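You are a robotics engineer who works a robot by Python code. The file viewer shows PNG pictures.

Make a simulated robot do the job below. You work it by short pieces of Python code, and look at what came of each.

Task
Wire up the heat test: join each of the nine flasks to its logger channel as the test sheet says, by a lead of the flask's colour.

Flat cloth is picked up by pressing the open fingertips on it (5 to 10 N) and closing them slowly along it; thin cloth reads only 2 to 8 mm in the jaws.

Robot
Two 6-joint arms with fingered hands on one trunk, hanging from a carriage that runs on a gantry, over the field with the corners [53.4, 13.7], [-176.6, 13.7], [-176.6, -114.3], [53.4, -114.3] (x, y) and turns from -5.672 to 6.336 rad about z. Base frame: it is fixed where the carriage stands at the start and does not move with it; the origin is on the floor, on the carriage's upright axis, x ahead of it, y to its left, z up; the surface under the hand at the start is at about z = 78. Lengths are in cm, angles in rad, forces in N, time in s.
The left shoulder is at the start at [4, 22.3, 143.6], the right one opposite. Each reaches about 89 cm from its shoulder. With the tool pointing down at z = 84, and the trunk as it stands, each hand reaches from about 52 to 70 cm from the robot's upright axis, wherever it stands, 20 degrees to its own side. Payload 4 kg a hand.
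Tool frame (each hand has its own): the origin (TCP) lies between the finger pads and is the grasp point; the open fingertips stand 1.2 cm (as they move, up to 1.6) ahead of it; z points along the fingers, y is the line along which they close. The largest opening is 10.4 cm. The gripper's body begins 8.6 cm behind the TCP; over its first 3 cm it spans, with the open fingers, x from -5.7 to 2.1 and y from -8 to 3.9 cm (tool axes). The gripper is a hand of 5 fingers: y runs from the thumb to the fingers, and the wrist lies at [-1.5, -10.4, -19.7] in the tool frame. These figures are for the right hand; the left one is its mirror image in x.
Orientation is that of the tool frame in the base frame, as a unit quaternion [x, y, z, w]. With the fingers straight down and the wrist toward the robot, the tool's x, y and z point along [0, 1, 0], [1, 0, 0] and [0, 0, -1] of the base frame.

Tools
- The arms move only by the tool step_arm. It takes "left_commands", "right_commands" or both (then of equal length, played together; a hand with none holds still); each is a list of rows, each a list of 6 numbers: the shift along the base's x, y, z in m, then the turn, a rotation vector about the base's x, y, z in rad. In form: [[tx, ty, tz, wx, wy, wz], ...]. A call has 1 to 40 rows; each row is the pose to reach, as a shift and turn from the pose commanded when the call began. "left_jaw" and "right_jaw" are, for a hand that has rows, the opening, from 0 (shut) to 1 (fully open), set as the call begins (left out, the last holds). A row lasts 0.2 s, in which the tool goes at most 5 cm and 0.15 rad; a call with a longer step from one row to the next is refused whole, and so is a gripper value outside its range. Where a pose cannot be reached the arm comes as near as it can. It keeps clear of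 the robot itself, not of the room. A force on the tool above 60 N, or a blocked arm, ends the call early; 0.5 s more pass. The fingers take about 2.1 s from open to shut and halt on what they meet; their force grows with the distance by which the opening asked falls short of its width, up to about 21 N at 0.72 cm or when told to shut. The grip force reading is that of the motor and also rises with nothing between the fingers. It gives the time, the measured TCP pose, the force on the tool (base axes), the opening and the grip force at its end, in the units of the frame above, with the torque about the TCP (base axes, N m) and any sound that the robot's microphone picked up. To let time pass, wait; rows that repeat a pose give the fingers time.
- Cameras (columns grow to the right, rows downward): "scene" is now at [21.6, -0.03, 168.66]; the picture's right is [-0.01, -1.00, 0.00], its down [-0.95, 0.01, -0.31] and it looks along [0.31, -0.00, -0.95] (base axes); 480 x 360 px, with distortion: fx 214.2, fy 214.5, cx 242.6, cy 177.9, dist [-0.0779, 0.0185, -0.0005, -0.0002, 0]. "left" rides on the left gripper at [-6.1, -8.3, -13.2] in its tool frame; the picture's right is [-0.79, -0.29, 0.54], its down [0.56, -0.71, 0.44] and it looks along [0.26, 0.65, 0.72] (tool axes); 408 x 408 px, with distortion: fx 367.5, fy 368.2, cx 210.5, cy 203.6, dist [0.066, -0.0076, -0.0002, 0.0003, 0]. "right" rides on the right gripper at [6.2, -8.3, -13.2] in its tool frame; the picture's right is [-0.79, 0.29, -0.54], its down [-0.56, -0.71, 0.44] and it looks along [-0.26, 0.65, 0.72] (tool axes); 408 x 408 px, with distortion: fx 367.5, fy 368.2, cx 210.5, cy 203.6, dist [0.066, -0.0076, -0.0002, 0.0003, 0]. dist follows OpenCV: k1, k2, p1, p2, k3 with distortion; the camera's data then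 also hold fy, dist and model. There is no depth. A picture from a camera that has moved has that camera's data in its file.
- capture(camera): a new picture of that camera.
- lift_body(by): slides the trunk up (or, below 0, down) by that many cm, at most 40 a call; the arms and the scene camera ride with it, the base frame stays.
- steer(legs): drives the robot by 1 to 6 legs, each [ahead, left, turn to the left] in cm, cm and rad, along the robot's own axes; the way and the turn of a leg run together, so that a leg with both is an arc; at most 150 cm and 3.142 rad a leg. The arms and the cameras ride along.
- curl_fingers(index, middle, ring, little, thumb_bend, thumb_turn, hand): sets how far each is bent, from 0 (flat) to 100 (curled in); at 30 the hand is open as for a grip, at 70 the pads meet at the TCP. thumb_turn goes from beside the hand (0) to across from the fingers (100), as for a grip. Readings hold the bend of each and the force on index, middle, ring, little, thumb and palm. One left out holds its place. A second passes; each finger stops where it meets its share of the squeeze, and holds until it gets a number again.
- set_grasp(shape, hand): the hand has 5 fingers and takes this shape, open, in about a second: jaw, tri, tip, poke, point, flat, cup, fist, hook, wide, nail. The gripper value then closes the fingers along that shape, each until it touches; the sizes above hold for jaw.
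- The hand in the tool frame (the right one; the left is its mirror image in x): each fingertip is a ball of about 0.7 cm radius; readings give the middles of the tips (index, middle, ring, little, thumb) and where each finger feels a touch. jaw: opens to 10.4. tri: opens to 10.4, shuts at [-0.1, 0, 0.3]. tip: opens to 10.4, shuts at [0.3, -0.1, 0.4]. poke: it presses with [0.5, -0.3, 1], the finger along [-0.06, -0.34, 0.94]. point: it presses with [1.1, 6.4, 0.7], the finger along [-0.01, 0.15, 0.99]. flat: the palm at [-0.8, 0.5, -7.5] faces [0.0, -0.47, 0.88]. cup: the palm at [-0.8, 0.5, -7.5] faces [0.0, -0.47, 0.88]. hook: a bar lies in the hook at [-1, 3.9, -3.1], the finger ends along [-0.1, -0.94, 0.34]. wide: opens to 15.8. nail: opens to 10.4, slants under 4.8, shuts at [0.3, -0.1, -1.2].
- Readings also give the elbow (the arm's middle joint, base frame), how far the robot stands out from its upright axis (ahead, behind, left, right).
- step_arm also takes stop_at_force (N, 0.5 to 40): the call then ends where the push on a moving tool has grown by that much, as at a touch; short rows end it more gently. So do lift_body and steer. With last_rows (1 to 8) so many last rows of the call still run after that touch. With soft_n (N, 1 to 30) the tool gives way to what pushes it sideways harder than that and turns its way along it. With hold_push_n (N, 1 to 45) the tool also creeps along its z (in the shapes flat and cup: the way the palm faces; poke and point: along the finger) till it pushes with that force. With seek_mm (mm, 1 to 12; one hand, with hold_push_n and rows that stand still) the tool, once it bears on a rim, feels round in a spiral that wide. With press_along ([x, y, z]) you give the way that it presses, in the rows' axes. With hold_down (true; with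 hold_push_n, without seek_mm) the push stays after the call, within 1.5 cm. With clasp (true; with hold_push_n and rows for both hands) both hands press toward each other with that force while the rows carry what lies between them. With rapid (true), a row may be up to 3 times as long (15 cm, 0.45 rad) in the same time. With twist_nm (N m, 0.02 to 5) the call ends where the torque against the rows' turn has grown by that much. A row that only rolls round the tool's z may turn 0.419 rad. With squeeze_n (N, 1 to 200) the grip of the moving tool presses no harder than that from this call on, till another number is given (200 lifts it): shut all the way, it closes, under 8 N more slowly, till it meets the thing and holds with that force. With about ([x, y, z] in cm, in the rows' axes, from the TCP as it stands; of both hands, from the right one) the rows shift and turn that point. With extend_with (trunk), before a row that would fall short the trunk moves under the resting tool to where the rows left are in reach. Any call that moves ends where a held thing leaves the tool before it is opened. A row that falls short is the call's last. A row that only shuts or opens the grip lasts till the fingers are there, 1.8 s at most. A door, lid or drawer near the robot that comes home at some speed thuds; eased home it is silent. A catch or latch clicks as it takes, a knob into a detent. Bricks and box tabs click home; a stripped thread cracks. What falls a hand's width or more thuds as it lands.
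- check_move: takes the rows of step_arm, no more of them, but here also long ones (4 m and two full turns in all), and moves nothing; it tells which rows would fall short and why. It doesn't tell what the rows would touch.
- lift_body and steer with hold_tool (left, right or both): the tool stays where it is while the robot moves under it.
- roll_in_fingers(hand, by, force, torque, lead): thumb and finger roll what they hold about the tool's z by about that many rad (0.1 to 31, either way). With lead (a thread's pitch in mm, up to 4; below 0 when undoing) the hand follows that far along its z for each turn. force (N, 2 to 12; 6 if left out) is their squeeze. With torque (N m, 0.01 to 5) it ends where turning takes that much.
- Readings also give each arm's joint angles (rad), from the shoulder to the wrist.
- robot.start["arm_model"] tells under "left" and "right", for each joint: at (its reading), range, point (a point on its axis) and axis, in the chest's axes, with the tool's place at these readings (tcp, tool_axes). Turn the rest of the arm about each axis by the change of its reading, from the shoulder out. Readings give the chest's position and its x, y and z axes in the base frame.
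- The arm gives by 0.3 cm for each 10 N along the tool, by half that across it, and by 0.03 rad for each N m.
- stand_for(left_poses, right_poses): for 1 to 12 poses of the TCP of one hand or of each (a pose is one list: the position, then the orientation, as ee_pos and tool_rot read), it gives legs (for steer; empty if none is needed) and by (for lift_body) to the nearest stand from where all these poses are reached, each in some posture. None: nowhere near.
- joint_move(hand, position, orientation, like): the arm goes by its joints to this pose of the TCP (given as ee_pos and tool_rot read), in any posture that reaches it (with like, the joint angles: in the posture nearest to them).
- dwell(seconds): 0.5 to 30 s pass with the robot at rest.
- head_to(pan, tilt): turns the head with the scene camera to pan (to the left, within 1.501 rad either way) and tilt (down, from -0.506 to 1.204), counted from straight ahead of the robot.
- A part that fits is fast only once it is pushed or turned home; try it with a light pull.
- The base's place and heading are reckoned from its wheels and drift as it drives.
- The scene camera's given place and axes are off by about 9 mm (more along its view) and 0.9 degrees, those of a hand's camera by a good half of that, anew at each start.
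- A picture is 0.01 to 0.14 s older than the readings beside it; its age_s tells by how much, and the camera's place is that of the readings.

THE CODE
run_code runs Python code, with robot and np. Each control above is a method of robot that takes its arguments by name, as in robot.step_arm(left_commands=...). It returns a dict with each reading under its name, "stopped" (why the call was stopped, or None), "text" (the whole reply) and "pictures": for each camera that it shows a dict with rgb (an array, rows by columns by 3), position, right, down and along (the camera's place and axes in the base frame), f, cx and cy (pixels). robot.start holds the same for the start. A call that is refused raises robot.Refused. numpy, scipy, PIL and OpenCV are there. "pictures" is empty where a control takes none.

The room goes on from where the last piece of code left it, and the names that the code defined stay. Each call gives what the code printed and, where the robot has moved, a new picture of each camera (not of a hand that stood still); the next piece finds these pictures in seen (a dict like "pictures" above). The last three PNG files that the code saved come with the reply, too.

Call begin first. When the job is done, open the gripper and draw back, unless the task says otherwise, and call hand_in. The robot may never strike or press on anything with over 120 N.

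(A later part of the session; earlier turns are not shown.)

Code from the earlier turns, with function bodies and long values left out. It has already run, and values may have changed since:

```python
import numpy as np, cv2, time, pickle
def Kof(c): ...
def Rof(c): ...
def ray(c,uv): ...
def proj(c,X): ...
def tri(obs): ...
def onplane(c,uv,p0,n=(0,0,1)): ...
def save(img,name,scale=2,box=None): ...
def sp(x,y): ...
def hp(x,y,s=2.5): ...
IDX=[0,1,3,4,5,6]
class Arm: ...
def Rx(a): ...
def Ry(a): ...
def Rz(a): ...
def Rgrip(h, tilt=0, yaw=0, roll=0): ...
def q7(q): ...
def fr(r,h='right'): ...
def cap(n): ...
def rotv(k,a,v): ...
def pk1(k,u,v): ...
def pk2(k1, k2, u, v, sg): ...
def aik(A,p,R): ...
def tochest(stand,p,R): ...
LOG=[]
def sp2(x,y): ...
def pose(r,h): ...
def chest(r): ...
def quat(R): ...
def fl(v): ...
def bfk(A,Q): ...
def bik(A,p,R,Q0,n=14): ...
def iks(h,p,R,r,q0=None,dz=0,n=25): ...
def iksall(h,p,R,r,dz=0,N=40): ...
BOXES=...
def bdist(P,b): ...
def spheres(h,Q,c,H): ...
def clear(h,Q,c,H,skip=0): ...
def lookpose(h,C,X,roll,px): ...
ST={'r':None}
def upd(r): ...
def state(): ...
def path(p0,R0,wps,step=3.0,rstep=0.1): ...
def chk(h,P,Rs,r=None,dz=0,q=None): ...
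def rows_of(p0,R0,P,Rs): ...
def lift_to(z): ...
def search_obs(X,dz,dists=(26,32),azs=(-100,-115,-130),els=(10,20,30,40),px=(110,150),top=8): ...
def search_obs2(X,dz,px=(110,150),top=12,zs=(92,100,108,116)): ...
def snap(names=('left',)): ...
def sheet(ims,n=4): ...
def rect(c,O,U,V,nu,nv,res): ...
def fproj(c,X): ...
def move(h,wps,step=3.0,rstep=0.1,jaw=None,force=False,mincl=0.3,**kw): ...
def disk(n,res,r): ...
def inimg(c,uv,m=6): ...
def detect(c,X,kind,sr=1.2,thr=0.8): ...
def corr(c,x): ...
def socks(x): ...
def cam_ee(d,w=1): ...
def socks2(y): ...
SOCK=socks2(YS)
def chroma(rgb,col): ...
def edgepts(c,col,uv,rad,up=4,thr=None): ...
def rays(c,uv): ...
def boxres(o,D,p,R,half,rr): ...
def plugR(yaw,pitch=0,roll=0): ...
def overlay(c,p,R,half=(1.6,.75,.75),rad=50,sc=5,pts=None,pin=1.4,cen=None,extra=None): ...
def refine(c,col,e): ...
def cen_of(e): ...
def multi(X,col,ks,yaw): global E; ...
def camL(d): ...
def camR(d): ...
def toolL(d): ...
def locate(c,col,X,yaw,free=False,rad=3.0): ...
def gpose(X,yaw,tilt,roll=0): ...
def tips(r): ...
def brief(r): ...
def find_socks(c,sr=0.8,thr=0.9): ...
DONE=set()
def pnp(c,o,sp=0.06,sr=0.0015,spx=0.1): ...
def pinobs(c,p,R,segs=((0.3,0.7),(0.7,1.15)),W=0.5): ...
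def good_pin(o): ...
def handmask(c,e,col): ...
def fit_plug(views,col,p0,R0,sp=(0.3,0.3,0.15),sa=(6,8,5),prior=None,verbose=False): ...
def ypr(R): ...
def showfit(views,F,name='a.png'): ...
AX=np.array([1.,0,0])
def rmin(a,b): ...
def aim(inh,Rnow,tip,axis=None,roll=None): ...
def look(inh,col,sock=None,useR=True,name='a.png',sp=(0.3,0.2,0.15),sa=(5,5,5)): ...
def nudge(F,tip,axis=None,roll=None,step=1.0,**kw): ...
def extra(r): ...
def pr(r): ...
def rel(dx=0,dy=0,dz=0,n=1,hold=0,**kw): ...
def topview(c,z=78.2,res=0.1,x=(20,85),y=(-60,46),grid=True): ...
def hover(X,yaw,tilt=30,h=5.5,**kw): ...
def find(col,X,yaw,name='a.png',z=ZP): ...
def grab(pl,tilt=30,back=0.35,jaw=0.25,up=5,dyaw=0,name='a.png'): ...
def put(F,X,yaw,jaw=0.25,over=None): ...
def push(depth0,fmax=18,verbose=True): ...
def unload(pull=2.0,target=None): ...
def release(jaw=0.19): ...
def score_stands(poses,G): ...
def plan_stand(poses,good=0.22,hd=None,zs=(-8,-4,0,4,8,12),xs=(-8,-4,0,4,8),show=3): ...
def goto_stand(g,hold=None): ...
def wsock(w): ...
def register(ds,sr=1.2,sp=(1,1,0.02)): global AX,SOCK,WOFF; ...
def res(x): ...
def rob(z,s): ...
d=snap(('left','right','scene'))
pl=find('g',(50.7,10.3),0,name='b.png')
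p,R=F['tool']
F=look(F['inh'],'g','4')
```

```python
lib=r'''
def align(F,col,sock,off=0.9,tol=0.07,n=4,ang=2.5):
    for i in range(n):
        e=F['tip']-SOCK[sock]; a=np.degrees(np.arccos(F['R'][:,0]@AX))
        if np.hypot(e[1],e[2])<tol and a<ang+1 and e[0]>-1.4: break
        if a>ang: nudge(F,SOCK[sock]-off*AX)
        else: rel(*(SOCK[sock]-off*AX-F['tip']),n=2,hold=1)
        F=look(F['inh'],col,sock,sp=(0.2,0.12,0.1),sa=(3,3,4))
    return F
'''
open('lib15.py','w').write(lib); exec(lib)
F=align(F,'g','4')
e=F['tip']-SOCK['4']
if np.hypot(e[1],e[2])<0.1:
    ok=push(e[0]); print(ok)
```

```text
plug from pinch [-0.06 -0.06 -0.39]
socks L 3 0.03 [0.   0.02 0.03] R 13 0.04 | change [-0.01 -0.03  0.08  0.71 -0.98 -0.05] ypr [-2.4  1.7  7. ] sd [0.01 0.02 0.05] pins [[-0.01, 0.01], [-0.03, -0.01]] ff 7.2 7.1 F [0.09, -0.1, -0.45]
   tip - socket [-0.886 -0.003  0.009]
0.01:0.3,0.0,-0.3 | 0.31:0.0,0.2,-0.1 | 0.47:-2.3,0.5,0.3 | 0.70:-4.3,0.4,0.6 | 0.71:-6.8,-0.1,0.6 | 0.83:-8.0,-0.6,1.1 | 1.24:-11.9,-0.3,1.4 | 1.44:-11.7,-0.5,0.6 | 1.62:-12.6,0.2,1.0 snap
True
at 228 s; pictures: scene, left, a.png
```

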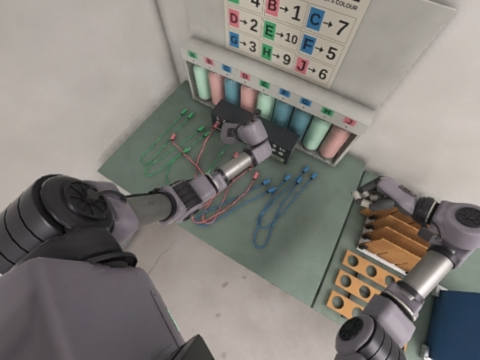

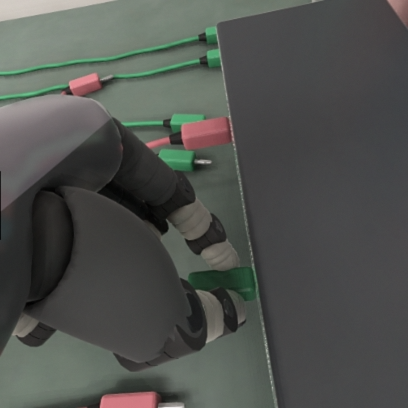

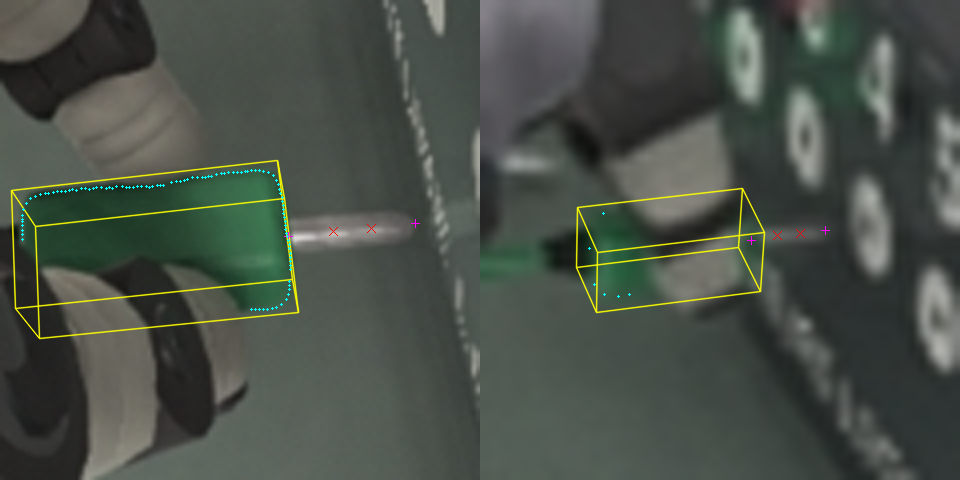

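```python
src=open('lib13.py').read().replace("if snapd and -Fm[0]>12.5: break","if snapd and -Fm[0]>13 and 'heard' not in r: break")
open('lib13.py','w').write(src); exec(src)
r=rel(0.2,hold=3);brief(r)
print(unload()); release(); DONE.add('4')
move('left',[gpose((58,-2,92),0,30),gpose((48,8,90),0,30)],step=2)
d=snap(('left','right','scene'))
save(topview(camL(d),x=(30,72),y=(-10,40),res=0.06),'a.png',1);save(d['right'],'b.png',2)
```

```text
t 229.2 stop None ee [65.69, -2.16, 84.56] F [-16.11, -1.51, 1.27] w 0.77 ff [15.5, 0.0, 0.0, 0.0, 17.3, 0.1] tips [-0.57, 0.91, 0.36] [-0.03, -1.33, 0.31] {}
65.64:-12.5,-0.2,1.2 | 65.44:-6.8,0.8,-0.5 | 65.48:-3.2,-0.2,-1.4 | 65.34:2.8,0.6,-1.4
True
at 242 s; pictures: scene, left, a.png, b.png
```

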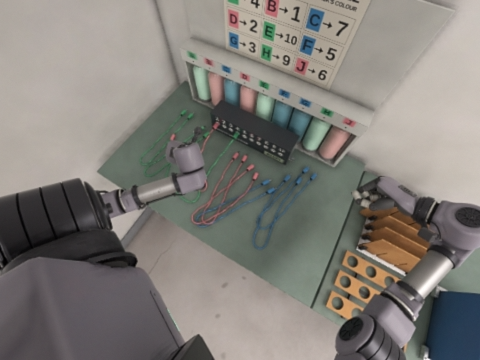

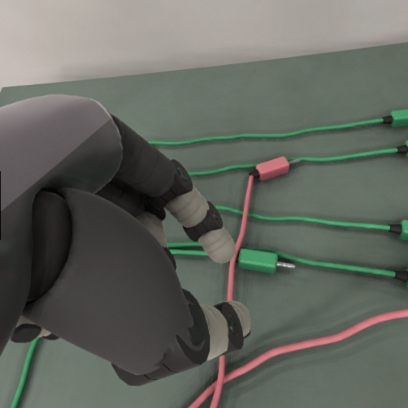

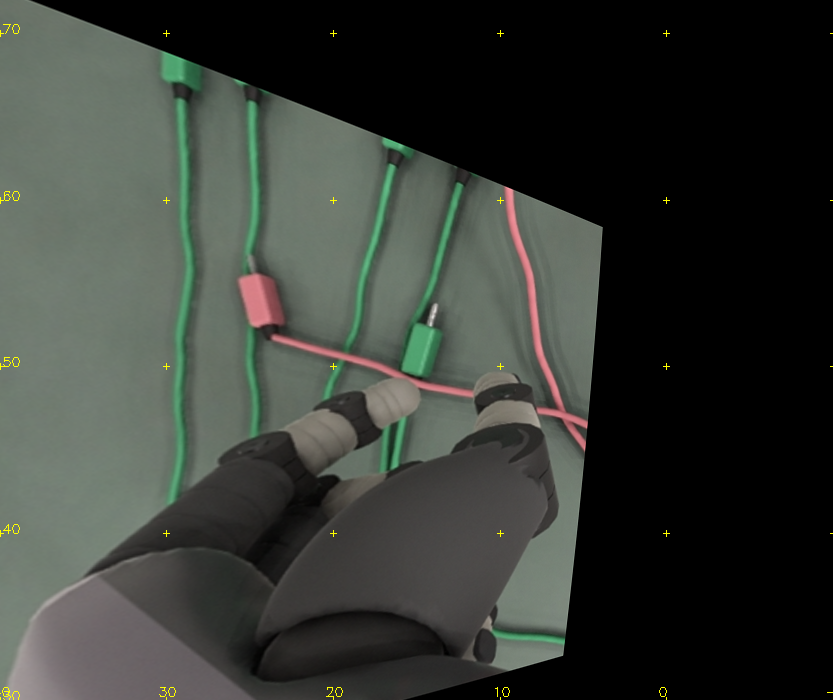

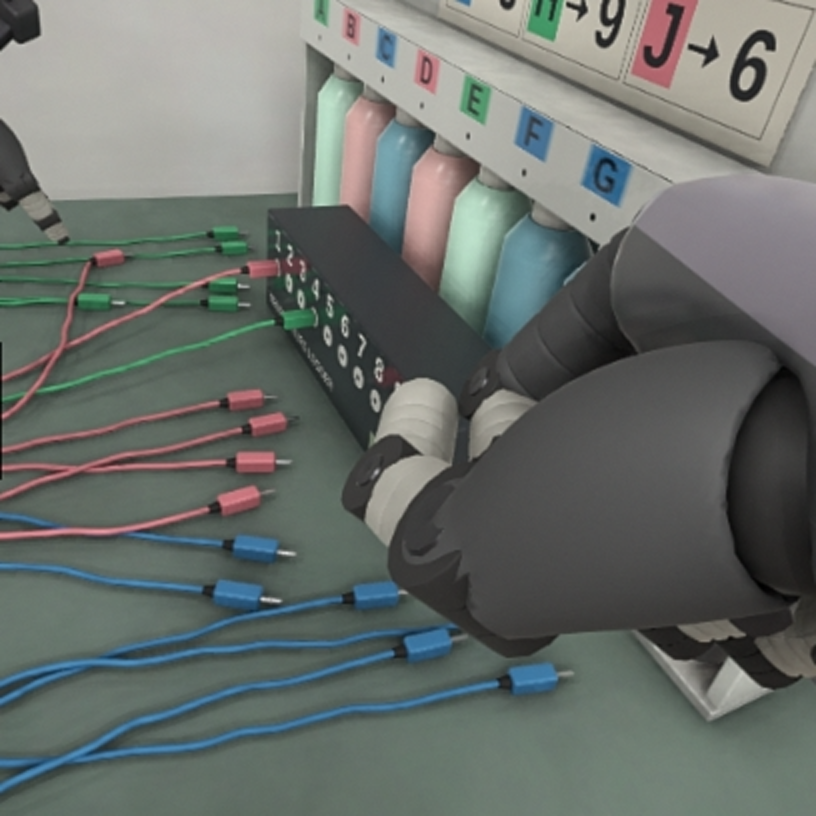

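```python
move('left',gpose((44,-22,92),0,15),step=2) if False else None
ims=[]
for X,t in (((42,-10,88),20),):
    try:
        move('left',gpose(X,-30,t),step=2); d=snap(('left',)); ims.append(d['left']['rgb'])
    except Exception as e: print(e)
d=snap(('right',))
move('left',gpose((58,24,88),0,25),step=2)
d=snap(('left','right','scene'))
save(topview(d['scene']),'a.png',1)
if ims: save(ims[0],'b.png',2)
```

```text
path check: margin [ 0.28  0.3   0.32  0.34  0.36  0.28  0.21  0.14  0.06 -0.01] clear [12.3 12.2 12.1 12.1 12.  11.9 11.8 11.8 11.7 11.6] other [36.6 35.5 34.3 33.2 32.2 31.2 30.3 29.3 28.5 27.4]
at 245 s; pictures: scene, left, a.png
```

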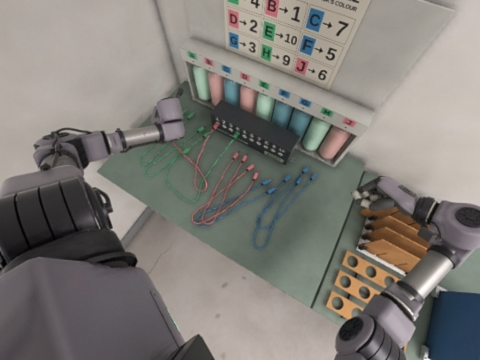

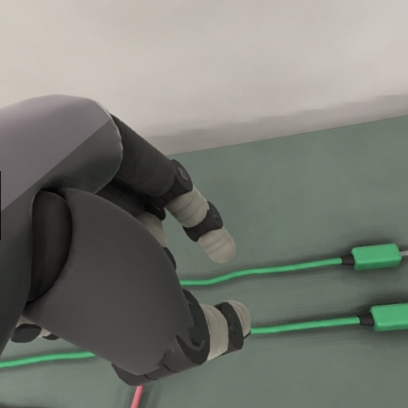

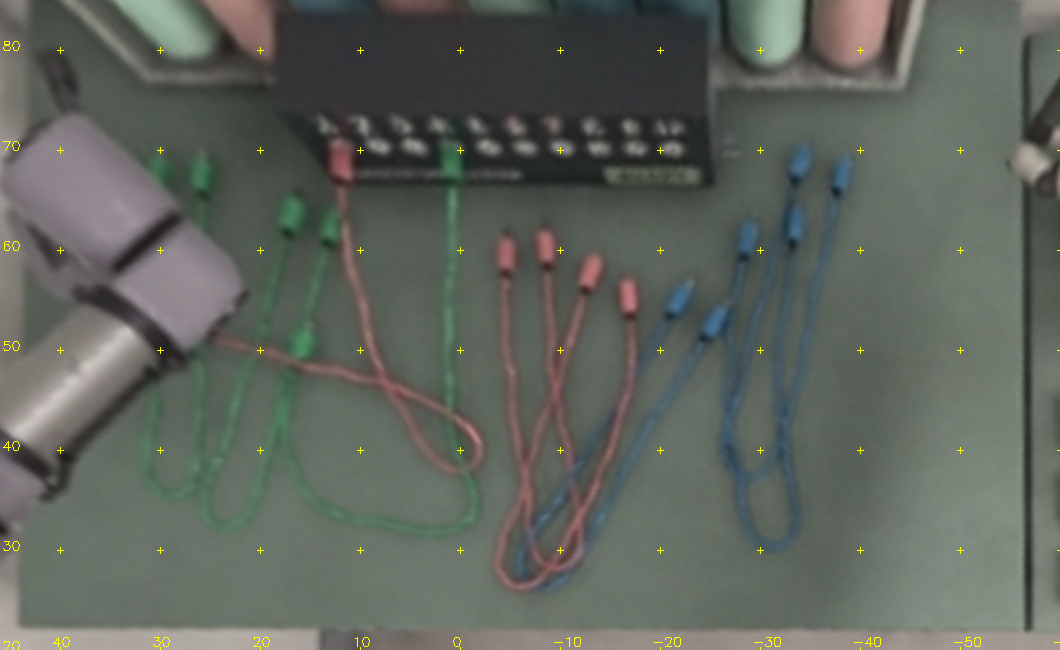

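```python
move('left',[gpose((57,10,90),0,30),gpose((56.5,-7,89),0,30)],step=2)
hover((60.1,-5.6),-3.4,h=7)
pl=find('r',(60.1,-5.6),-3.4,name=None)
F=grab(pl,jaw=0.22,up=4,back=0.55)
```

```text
plug [60.12 -5.65 78.55] -3.3 inliers 0.92
STOPPED stopped in row 12 (left hand): the force on the tool changed by as much as was asked; the commanded pose now lies on the row's line, as far along as the tool got
tips z [78.93 79.04]
t 258.9 stop None ee [59.24, -5.67, 79.22] F [0.34, -1.11, 4.38] w 0.67 ff [14.2, 0.1, 0.0, 0.0, 19.0, 0.0] tips [-0.54, 0.89, 0.39] [0.08, -1.08, 0.26] {}
on table [60.06 -5.77 78.55] [-7.4 -0.2  2.4] in hand [-0.402 -0.188  0.919] [-0.813 -0.293  0.504]
t 261.4 stop None ee [58.97, -5.59, 83.03] F [-0.1, 0.0, -0.9] w 0.5 ff [7.1, 0.0, 0.0, 0.0, 7.2, 0.0] tips [-0.57, 0.99, 0.47] [0.22, -1.14, 0.35] {}
   plug from pinch [ 0.43 -0.02 -0.33]
socks L 2 0.01 [0.01 0.01 0.  ] R 12 0.04 | change [-0.04 -0.03 -0.02  2.33  0.34 -4.77] ypr [-12.2  -1.1   4.8] sd [0.01 0.04 0.11] pins [[0.01, 0.01]] ff 7.0 7.0 F [-0.23, 0.02, -0.29]
at 262 s; pictures: scene, left, a.png
```

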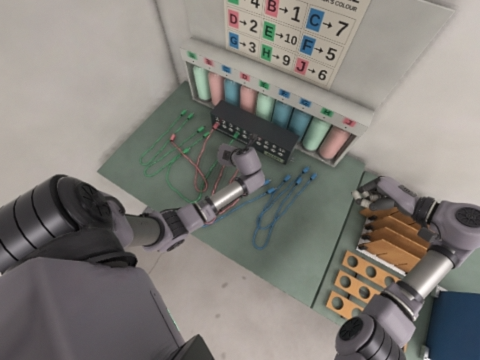

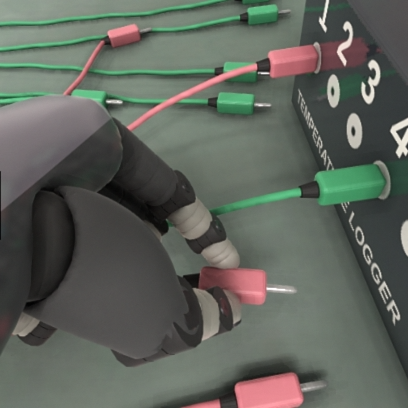

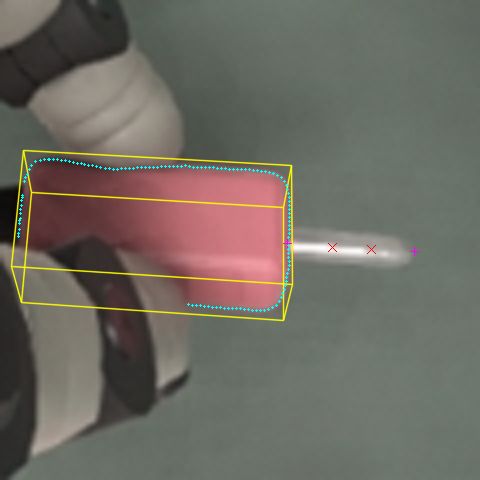

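```python
p,R=F['tool']
move('left',[gpose((60,-6,88),0,30),gpose((61,4,88),0,30)],step=1.5)
F=look(F['inh'],'r',name=None);p,R=F['tool']
move('left',aim(F['inh'],R,SOCK['2']-2.0*AX,roll=0),step=1)
F=look(F['inh'],'r','2',name='b.png')
F=align(F,'r','2')
```

```text
plug from pinch [ 0.43 -0.02 -0.36]
socks L 2 0.02 [ 0.05  0.01 -0.  ] R 12 0.05 | change [ 0.01  0.02 -0.02  0.53 -1.27  1.02] ypr [-8.9  0.4  5.3] sd [0.01 0.05 0.13] pins [[0.0, 0.0], [None, None]] ff 7.0 7.2 F [-0.31, -0.01, -0.04]
   plug from pinch [ 0.42 -0.02 -0.34]
socks L 2 0.0 [-0.04 -0.01  0.01] R 12 0.05 | change [-0.   -0.01  0.03  0.51 -2.25 -0.67] ypr [-1.   2.2  6. ] sd [0.01 0.05 0.14] pins [[-0.0, 0.0], [None, -0.39]] ff 7.0 7.1 F [-0.24, -0.42, -0.09]
   tip - socket [-2.047 -0.048  0.108]
   plug from pinch [ 0.43  0.01 -0.44]
socks L 2 0.04 [-0.1  -0.02 -0.08] R 12 0.05 | change [-0.02  0.04 -0.12 -1.11  3.74  1.26] ypr [ 0.6 -1.4  4.9] sd [0.01 0.02 0.05] pins [[-0.0, 0.0], [0.01, 0.05]] ff 7.0 7.2 F [-0.09, -0.2, 0.14]
   tip - socket [-0.837  0.102 -0.281]
   plug from pinch [ 0.42 -0.01 -0.38]
socks L 1 0.0 [ 0.02  0.04 -0.01] R 12 0.04 | change [ 0.01 -0.03  0.08  0.66 -2.8  -0.96] ypr [-0.6  1.4  5.5] sd [0.01 0.03 0.07] pins [[-0.0, 0.0], [-0.02, None]] ff 7.0 7.1 F [-0.28, -0.08, -0.32]
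   tip - socket [-0.994  0.049  0.07 ]
   plug from pinch [ 0.42  0.01 -0.43]
socks L 2 0.02 [-0.07  0.07 -0.06] R 12 0.05 | change [-0.01  0.02 -0.07 -0.74  2.14  0.86] ypr [ 0.4 -0.7  4.8] sd [0.01 0.03 0.07] pins [[-0.0, 0.0], [0.07, None]] ff 7.0 7.2 F [-0.14, -0.07, -0.51]
   tip - socket [-0.866  0.023  0.03 ]
at 271 s; pictures: scene, left, b.png, a.png
```

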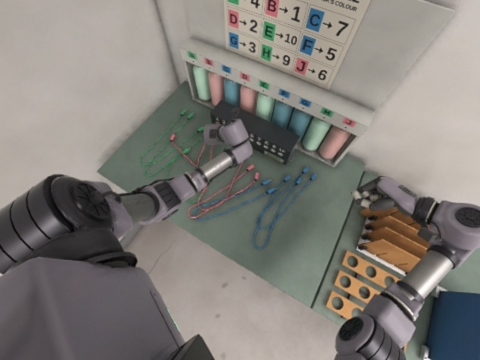

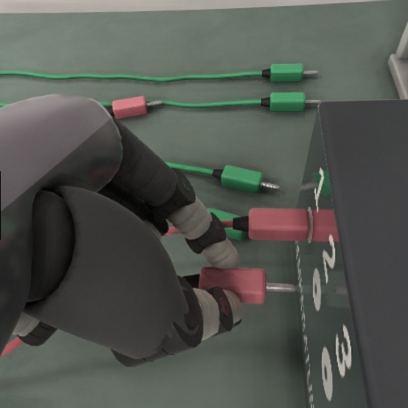

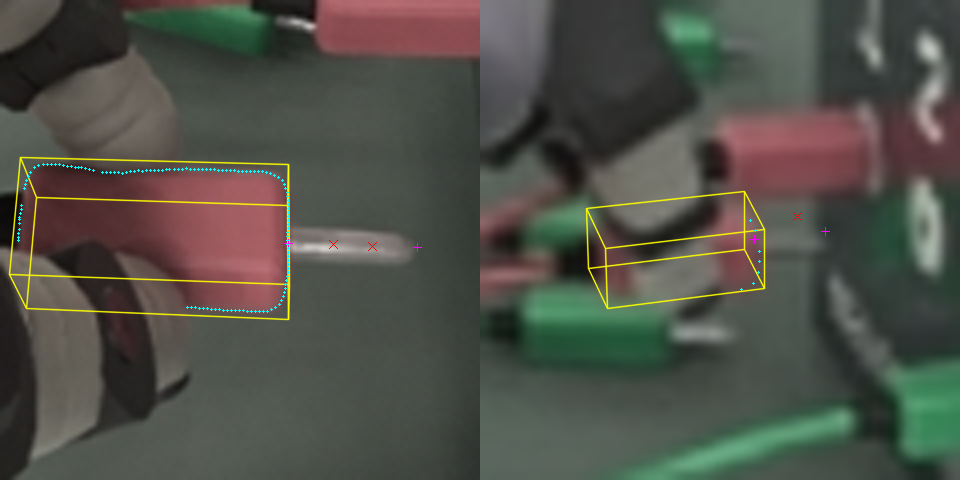

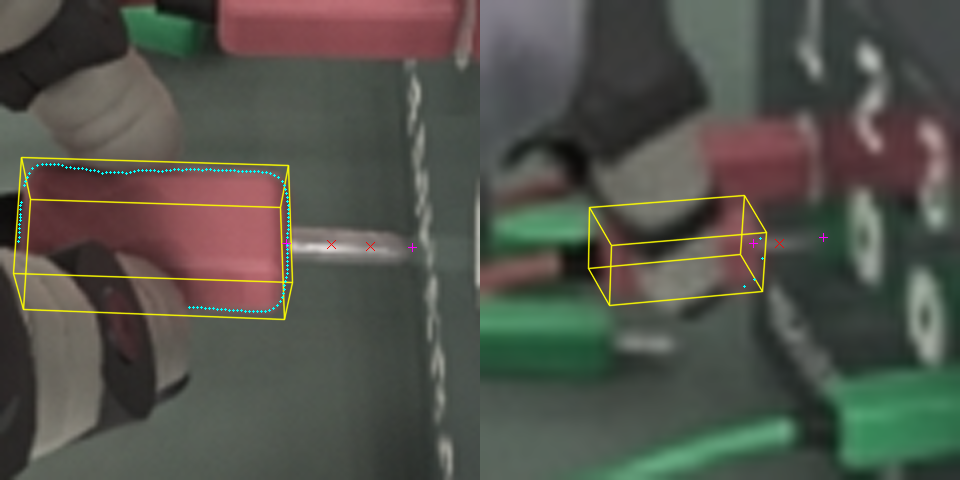

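```python
def finish(F,sock,jaw=0.19):
    e=F['tip']-SOCK[sock]; ok=push(e[0])
    if not ok: print('NO SNAP'); return False
    if not unload(): print('PULL FAILED'); return False
    release(jaw); DONE.add(sock); return True
print(finish(F,'2'))
```

```text
-0.01:0.0,-0.2,-0.1 | 0.22:-0.3,0.3,-0.4 | 0.43:-2.7,0.6,0.1 | 0.74:-3.5,1.4,0.5 | 0.84:-6.2,-1.0,0.8 | 0.97:-10.4,-0.6,0.9 | 1.12:-12.1,-0.8,1.3 | 1.56:-10.6,-0.4,0.2 snap | 1.59:-11.9,-1.2,0.0 | 1.59:-15.2,-1.2,1.4
65.29:-10.9,0.3,-0.4 | 65.17:-5.6,0.4,-0.8 | 65.18:-1.1,0.0,-0.8 | 65.15:2.7,0.6,-0.6
True
at 292 s; pictures: scene, left
```

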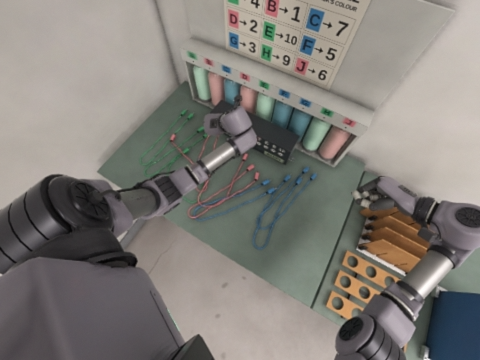

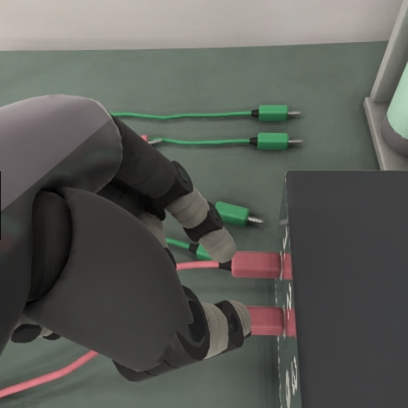

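```python
move('left',gpose((60,16,92),0,25),step=2)
d=snap(('left','right','scene'))
save(topview(d['scene'],x=(20,75),y=(-45,25),res=0.07),'a.png',1);save(d['right'],'b.png',2)
g=plan_stand([gpose((60.5,-9.6,79),0,30),gpose((57,-11,85),0,30),gpose((50,-15,95),-30,25),gpose((33,-24,79),-70,30),gpose((33,-24,88),-70,30)],xs=(-24,-18,-12,-6,0))
```

```text
here [ 0.2   0.13 -0.06 -0.3  -0.6 ]
[ -8.   -38.   134.    -0.42] [0.43 0.42 0.33 0.2  0.2 ]
[-14.   -38.   130.    -0.42] [0.23 0.45 0.27 0.3  0.22]
[ -8.   -42.   134.    -0.42] [0.45 0.5  0.35 0.2  0.24]
at 294 s; pictures: scene, left, a.png, b.png
```

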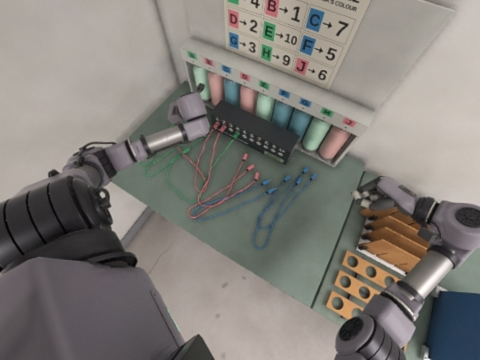

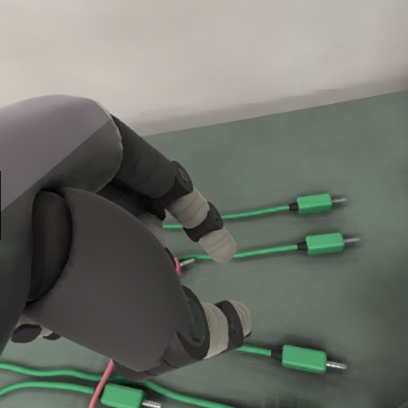

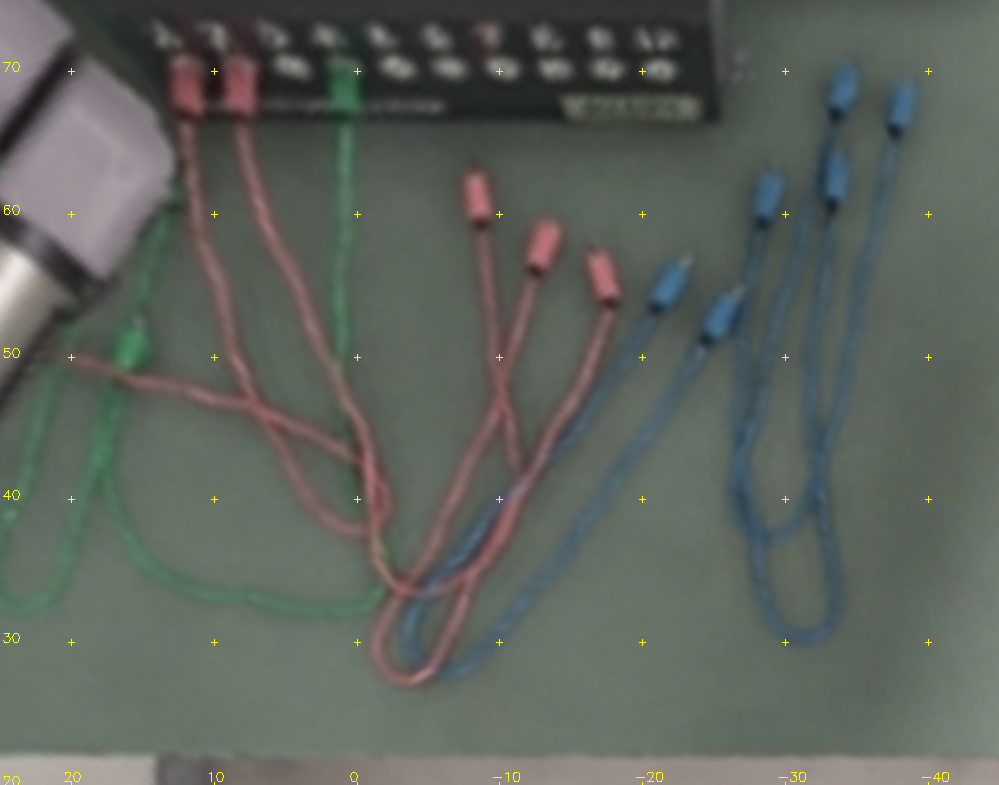

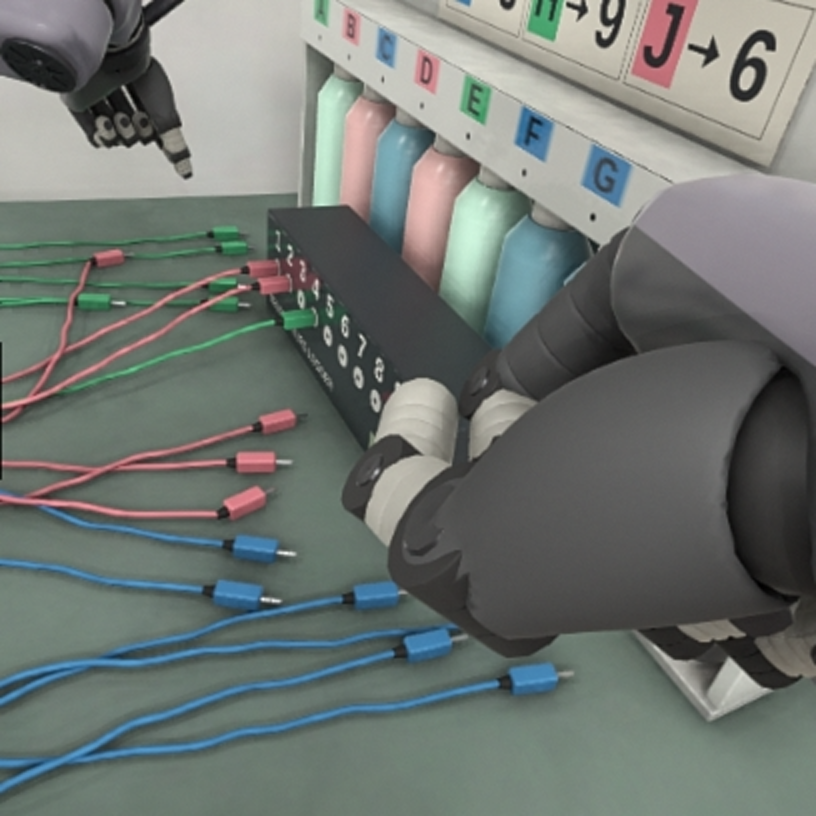

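```python
sA,sB=LOG[1]['scene'],LOG[2]['scene']
print(sA['position'],sB['position'])
save(np.vstack([sA['rgb'][100:250,280:480],sB['rgb'][100:250,280:480]]),'a.png',4)
```

```text
[ 14.03 -17.98 168.95] [ 14.06 -35.7  168.95]
at 294 s; pictures: a.png
```

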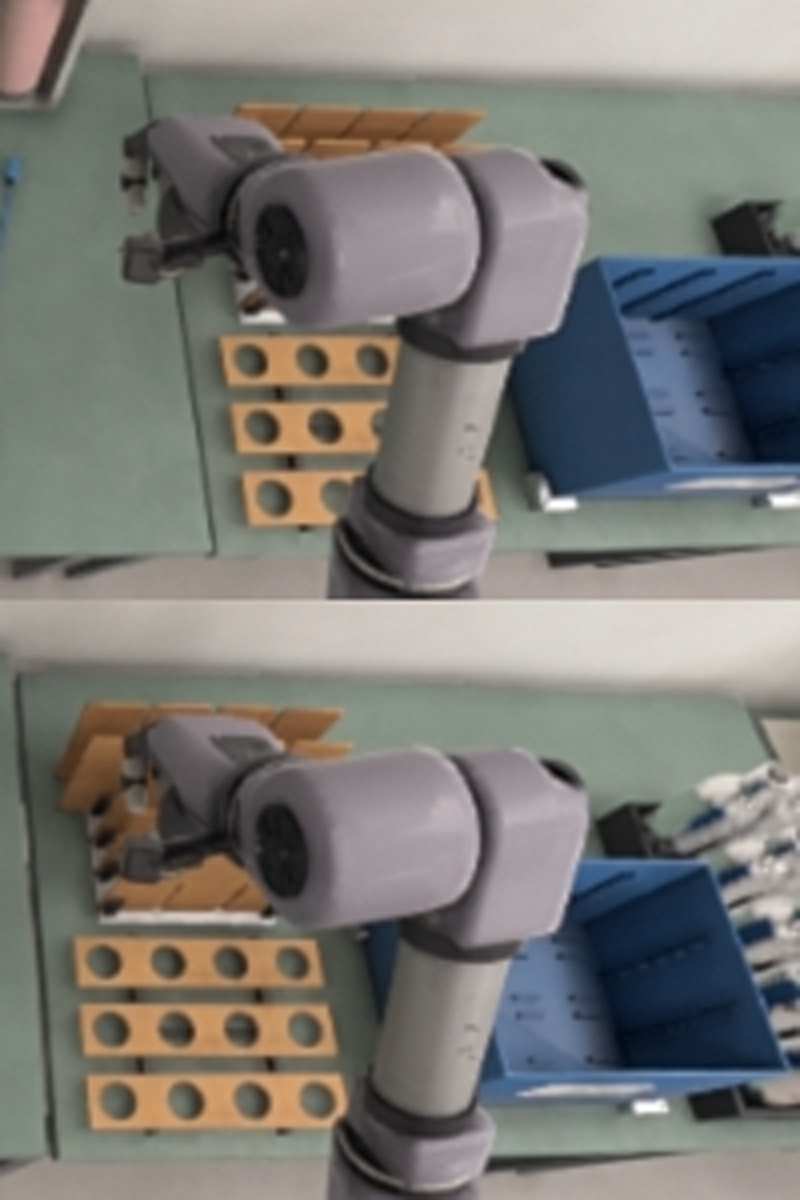

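```python
f_=lambda x,y,k:(280+(x+.5)/4-.5,100+(y-600*k+.5)/4-.5)
for n,a,b in (('div TL',(241,104),(90,703)),('div TR',(487,112),(343,709)),('tray',(220,336),(75,937)),('crate near L',(671,469),(503,1074)),('base',(241,320),(100,921))):
    print(n,tri([(sA,f_(*a,0)),(sB,f_(*b,1))]))
r=ST['r'];c,H=chest(r);P_,rad=spheres('right',np.array(r['right_joint angles'])[IDX],c,H);print(np.c_[P_[0]-[c[0],c[1],0],rad])
```

```text
div TL (array([ 70.425, -62.249,  88.657]), [0.03, 0.03])
div TR (array([ 69.159, -90.669,  89.967]), [0.15, 0.15])
tray (array([ 47.757, -61.926,  74.105]), [0.05, 0.05])
crate near L (array([ 27.971, -97.609,  90.759]), [0.11, 0.11])
base (array([ 50.338, -65.574,  72.63 ]), [0.05, 0.05])
[[ 50.724 -20.234 105.979   0.7  ]
 [ 53.206 -19.858 110.627   1.2  ]
 [ 49.874 -25.495 109.452   1.5  ]
 [ 56.664 -22.602 109.299   2.   ]
 [ 55.896 -25.73  112.441   3.5  ]
 [ 54.1   -24.477 113.648   2.8  ]
 [ 52.435 -30.502 115.357   4.   ]
 [ 44.122 -29.814 118.226   2.8  ]
 [ 49.743 -38.343 119.495   5.5  ]
 [ 49.273 -41.698 114.224   5.5  ]
 [ 39.63  -37.995 113.697   4.5  ]
 [ 29.986 -34.291 113.171   5.5  ]
 [ 20.343 -30.588 112.644   6.5  ]
 [  7.433 -26.286 123.277   5.   ]]
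at 294 s; pictures: none, as the robot has not moved
```

```python
BOXES['table2']=([22,-250,0],[95,-60,94])
HD=np.arctan2(-0.4108,0.9117)
move('left',gpose((62,2,94),0,30),step=2)
goto_stand(np.r_[-8,-42,134,HD])
move('left',gpose((54,-12,92),-5,45)); d1=snap(('left','right'))
register([d1])
hover((61,-9.3),10)
pl=find('r',(61,-9.3),10,name=None)
F=grab(pl,jaw=0.22,up=6,back=0.5)
```

```text
stand [-8.1, -41.75, 134.11] -0.42 hand [53.4, -11.98, 94.18]
registered [-0.007  0.062  0.001] sd [0.049 0.045 0.001] n [4, 12] max res 1.8
plug [61.67 -9.4  78.55] 5.9 inliers 0.91
STOPPED stopped in row 13 (left hand): the force on the tool changed by as much as was asked; the commanded pose now lies on the row's line, as far along as the tool got
tips z [78.95 79.08]
t 311.4 stop None ee [60.78, -9.57, 79.09] F [0.61, -0.87, 3.42] w 0.43 ff [14.8, 0.0, 0.0, 0.0, 18.6, 0.0] tips [-0.58, 0.85, 0.37] [0.08, -1.15, 0.26] {}
on table [61.65 -9.6  78.55] [-0.3 -0.2  1.7] in hand [-0.41  -0.267  0.932] [-0.806 -0.315  0.501]
t 314.3 stop None ee [60.74, -9.56, 84.91] F [-0.3, -0.1, -0.1] w 0.47 ff [7.6, 0.0, 0.1, 0.0, 7.6, 0.0] tips [-0.52, 0.94, 0.59] [0.04, -1.42, 0.33] {}
   plug from pinch [ 0.48  0.05 -0.32]
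socks L 4 0.01 [-0.02 -0.07  0.05] R 12 0.05 | change [ 0.1   0.04  0.02  0.72 -1.52  4.39] ypr [4.1 1.2 2.6] sd [0.01 0.04 0.11] pins [[-0.0, 0.01]] ff 7.6 7.6 F [-0.33, -0.08, -0.28]
at 315 s; pictures: scene, right, left, a.png
```

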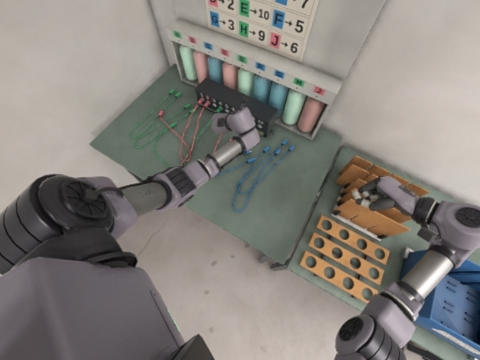

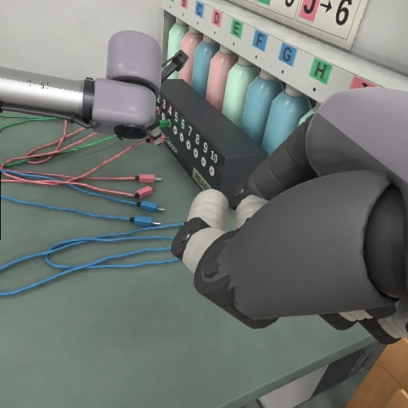

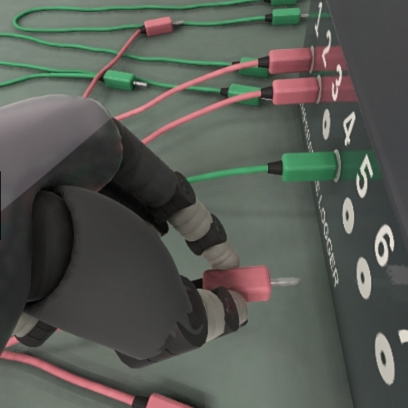

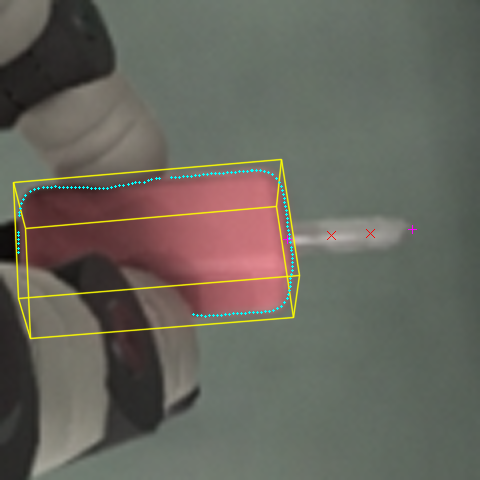

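```python
move('left',[gpose((58,-16,92),-15,28),gpose((47,-25,93),-50,25),gpose((35,-26,89),-75,28),gpose((31,-23,85),-80,30)],step=1.5)
F=look(F['inh'],'r',useR=False,name=None)
d=snap(('left','right','scene'))
save(topview(d['scene'],x=(20,75),y=(-45,25),res=0.1),'a.png',1)
```

```text
plug from pinch [ 0.49 -0.07 -0.5 ]
socks L 0 0 [0. 0. 0.] R 12 0.06 | change [ 0.05 -0.04 -0.01  0.23 -1.61 -0.08] ypr [-81.6   3.2   3. ] sd [0.01 0.06 0.14] pins [[0.0, 0.01]] ff 7.6 7.5 F [0.32, 0.11, -0.39]
at 323 s; pictures: scene, left, a.png
```

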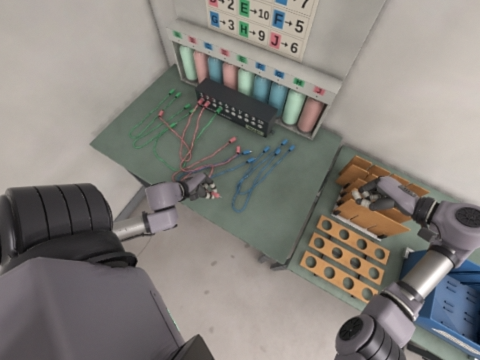

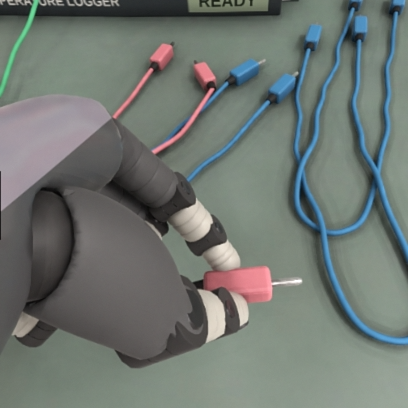

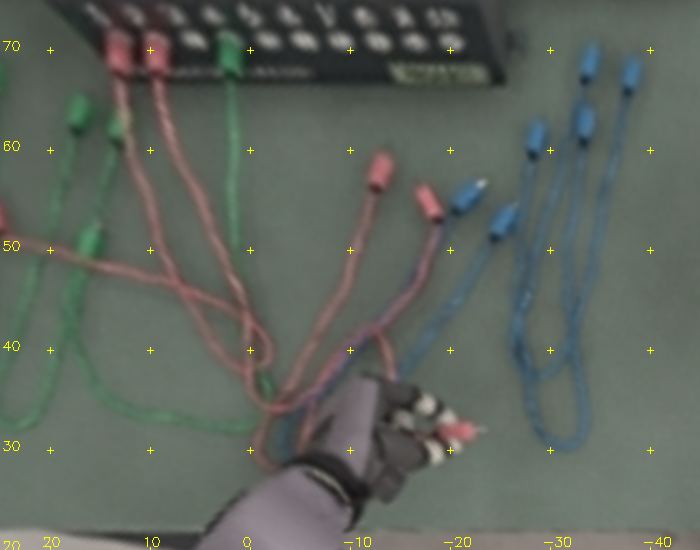

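```python
lib=r'''
def aim_right(C,X,px=(110,150),rolls=(0,-15,15,-30,30,-45,45),jit=True):
    r=ST['r'];c,H=chest(r);q0=np.array(r['right_joint angles'])[IDX]; L=[]
    for dC in ([(a,b,e) for a in (-6,-3,0,3) for b in (0,-3,-6,-9,-12) for e in (-4,0,4)] if jit else [(0,0,0)]):
        for ro in rolls: L.append((np.linalg.norm(dC)+abs(ro)/15,np.array(C,float)+dC,ro)+lookpose('right',np.array(C,float)+dC,X,ro,px))
    Q,M=iks('right',np.array([l[3] for l in L]),np.array([l[4] for l in L]),r,q0); cl=clear('right',Q,c,H)
    ok=np.where((M>0.05)&(cl>3.5)&(Q[:,2]>0.35)&(np.abs(Q-q0).max(1)<2))[0]; ok=sorted(ok,key=lambda i:L[i][0])
    for i in ok[:6]:
        try:
            move('right',(L[i][3],L[i][4]),mincl=3); print('right camera at',L[i][1],'roll',L[i][2],ST['r']['right_joint angles']); return True
        except RuntimeError as e: err=e
    print('no right pose',len(ok)); return False
'''
open('lib16.py','w').write(lib); exec(lib)
aim_right((46,-58,108),(40,-8,80),px=(110,110))
d=snap(('right',)); save(d['right'],'a.png',4,(0,0,260,230))
```

```text
no right pose 0
at 323 s; pictures: scene, a.png
```

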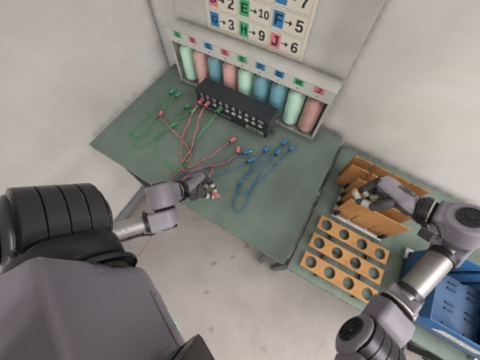

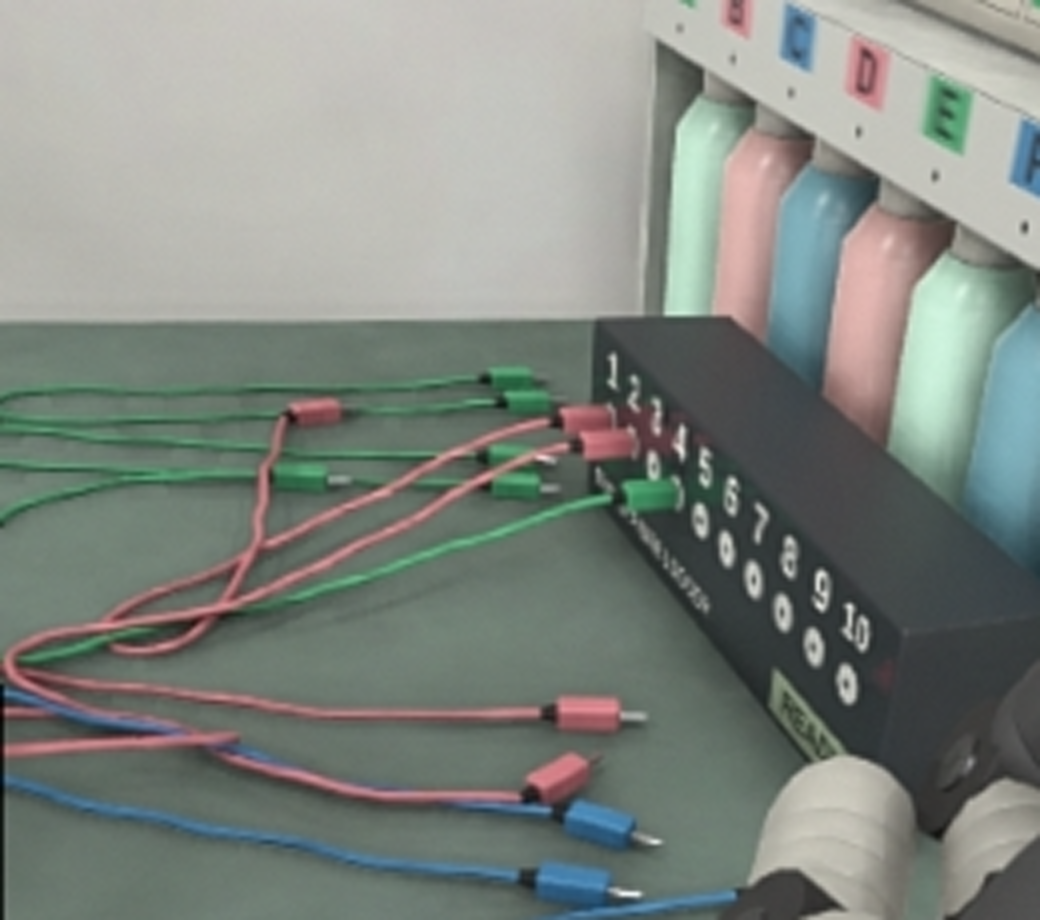

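```python
move('left',gpose((38,-20,101),-75,25),step=1.5)
d=snap(('right','left')); save(d['right'],'a.png',4,(0,0,260,230)); brief(d['st'])
```

```text
Traceback (most recent call last):
  File "code68", line 2, in <module>
    move('left',gpose((38,-20,101),-75,25),step=1.5)
    ~~~~^^^^^^^^^^^^^^^^^^^^^^^^^^^^^^^^^^^^^^^^^^^^
RuntimeError: path check: margin [ 0.3   0.26  0.23  0.19  0.16  0.14  0.12 -9.   -9.   -9.   -9.   -9.  ] clear [ 8.8 10.1 11.5 12.9 14.3 15.7 17.1 18.1 18.8 20.  21.4 21.8] other [38.9 38.6 38.3 38.1 37.9 37.8 37.7 36.9 36.3 35.6 34.9 33. ]
at 323 s; pictures: none, as the robot has not moved
```

```python
move('left',gpose((38,-20,88),-75,28),step=1.5)
r=upd(robot.lift_body(by=13))
d=snap(('right','left')); save(d['right'],'a.png',4,(0,0,260,280)); brief(d['st'])
```

```text
t 327.5 stop None ee [38.07, -19.6, 101.29] F [-0.1, 0.21, -0.14] w 0.36 ff [7.7, 0.0, 0.1, 0.1, 7.6, 0.0] tips [-0.65, 0.87, 0.29] [-0.06, -1.25, 0.39] {}
at 327 s; pictures: scene, right, left, a.png
```

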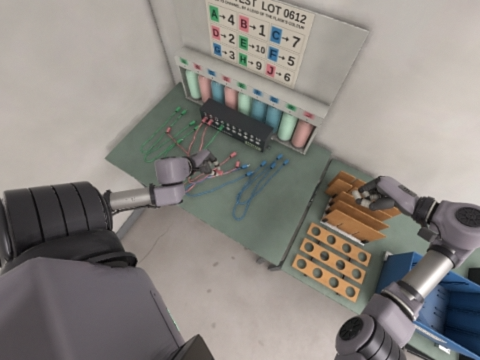

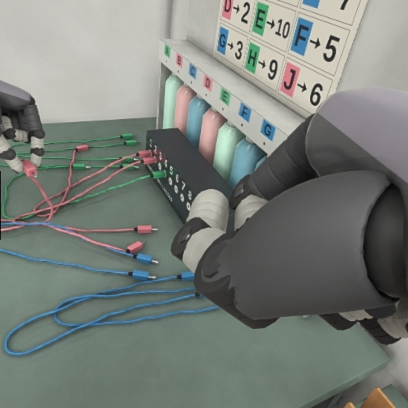

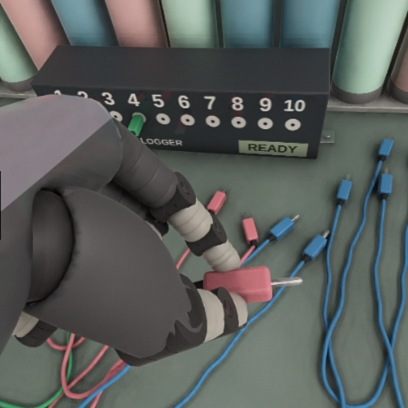

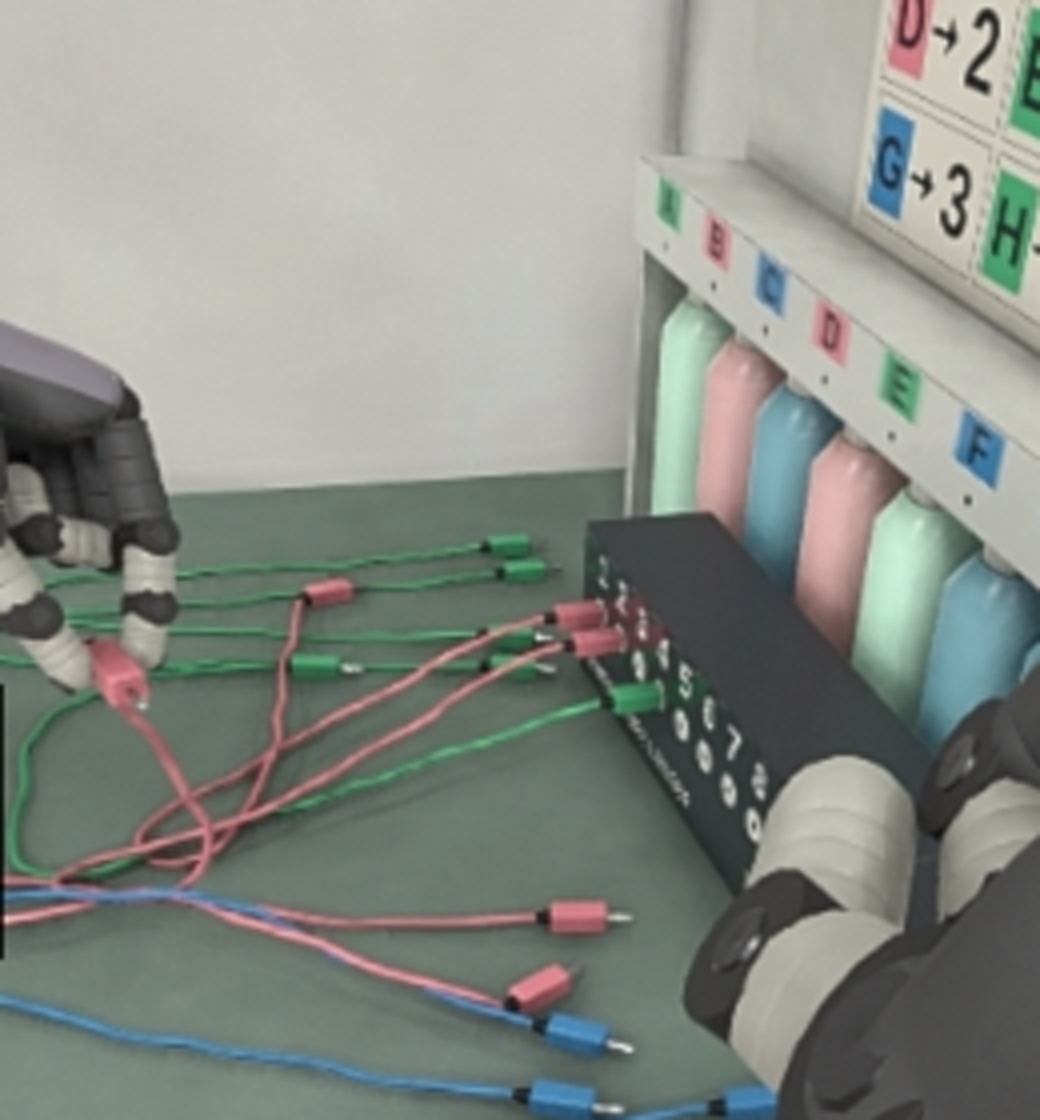

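```python
move('left',gpose((42,-10,102),-60,25),step=1.5)
r=upd(robot.lift_body(by=8,stop_at_force=3))
d=snap(('right','left','scene')); save(d['right'],'a.png',4,(0,30,260,310)); brief(d['st'])
```

```text
Traceback (most recent call last):
  File "code70", line 2, in <module>
    move('left',gpose((42,-10,102),-60,25),step=1.5)
    ~~~~^^^^^^^^^^^^^^^^^^^^^^^^^^^^^^^^^^^^^^^^^^^^
RuntimeError: path check: margin [ 0.35  0.36  0.37  0.34  0.3   0.26  0.19 -9.  ] clear [24.  24.2 24.3 24.4 24.6 24.7 24.9 24.9] other [38.7 39.5 40.3 41.1 41.9 42.8 43.6 44.2]
at 327 s; pictures: none, as the robot has not moved
```

```python
c,H=chest(ST['r']); dv=H.T@np.array([4,8,0.])
r=upd(robot.steer(legs=[[float(dv[0]),float(dv[1]),0]],stop_at_force=3));print(r['stopped'])
r=upd(robot.lift_body(by=8,stop_at_force=3));print(r['stopped'])
d=snap(('right','left','scene')); save(d['right'],'a.png',4,(0,60,260,340)); brief(d['st'])
```

```text
None
None
t 336.2 stop None ee [41.98, -11.51, 109.32] F [0.09, -0.19, -0.56] w 0.39 ff [7.7, 0.0, 0.1, 0.0, 7.6, 0.0] tips [-0.65, 0.87, 0.29] [0.01, -1.24, 0.38] {}
at 336 s; pictures: scene, right, left, a.png
```

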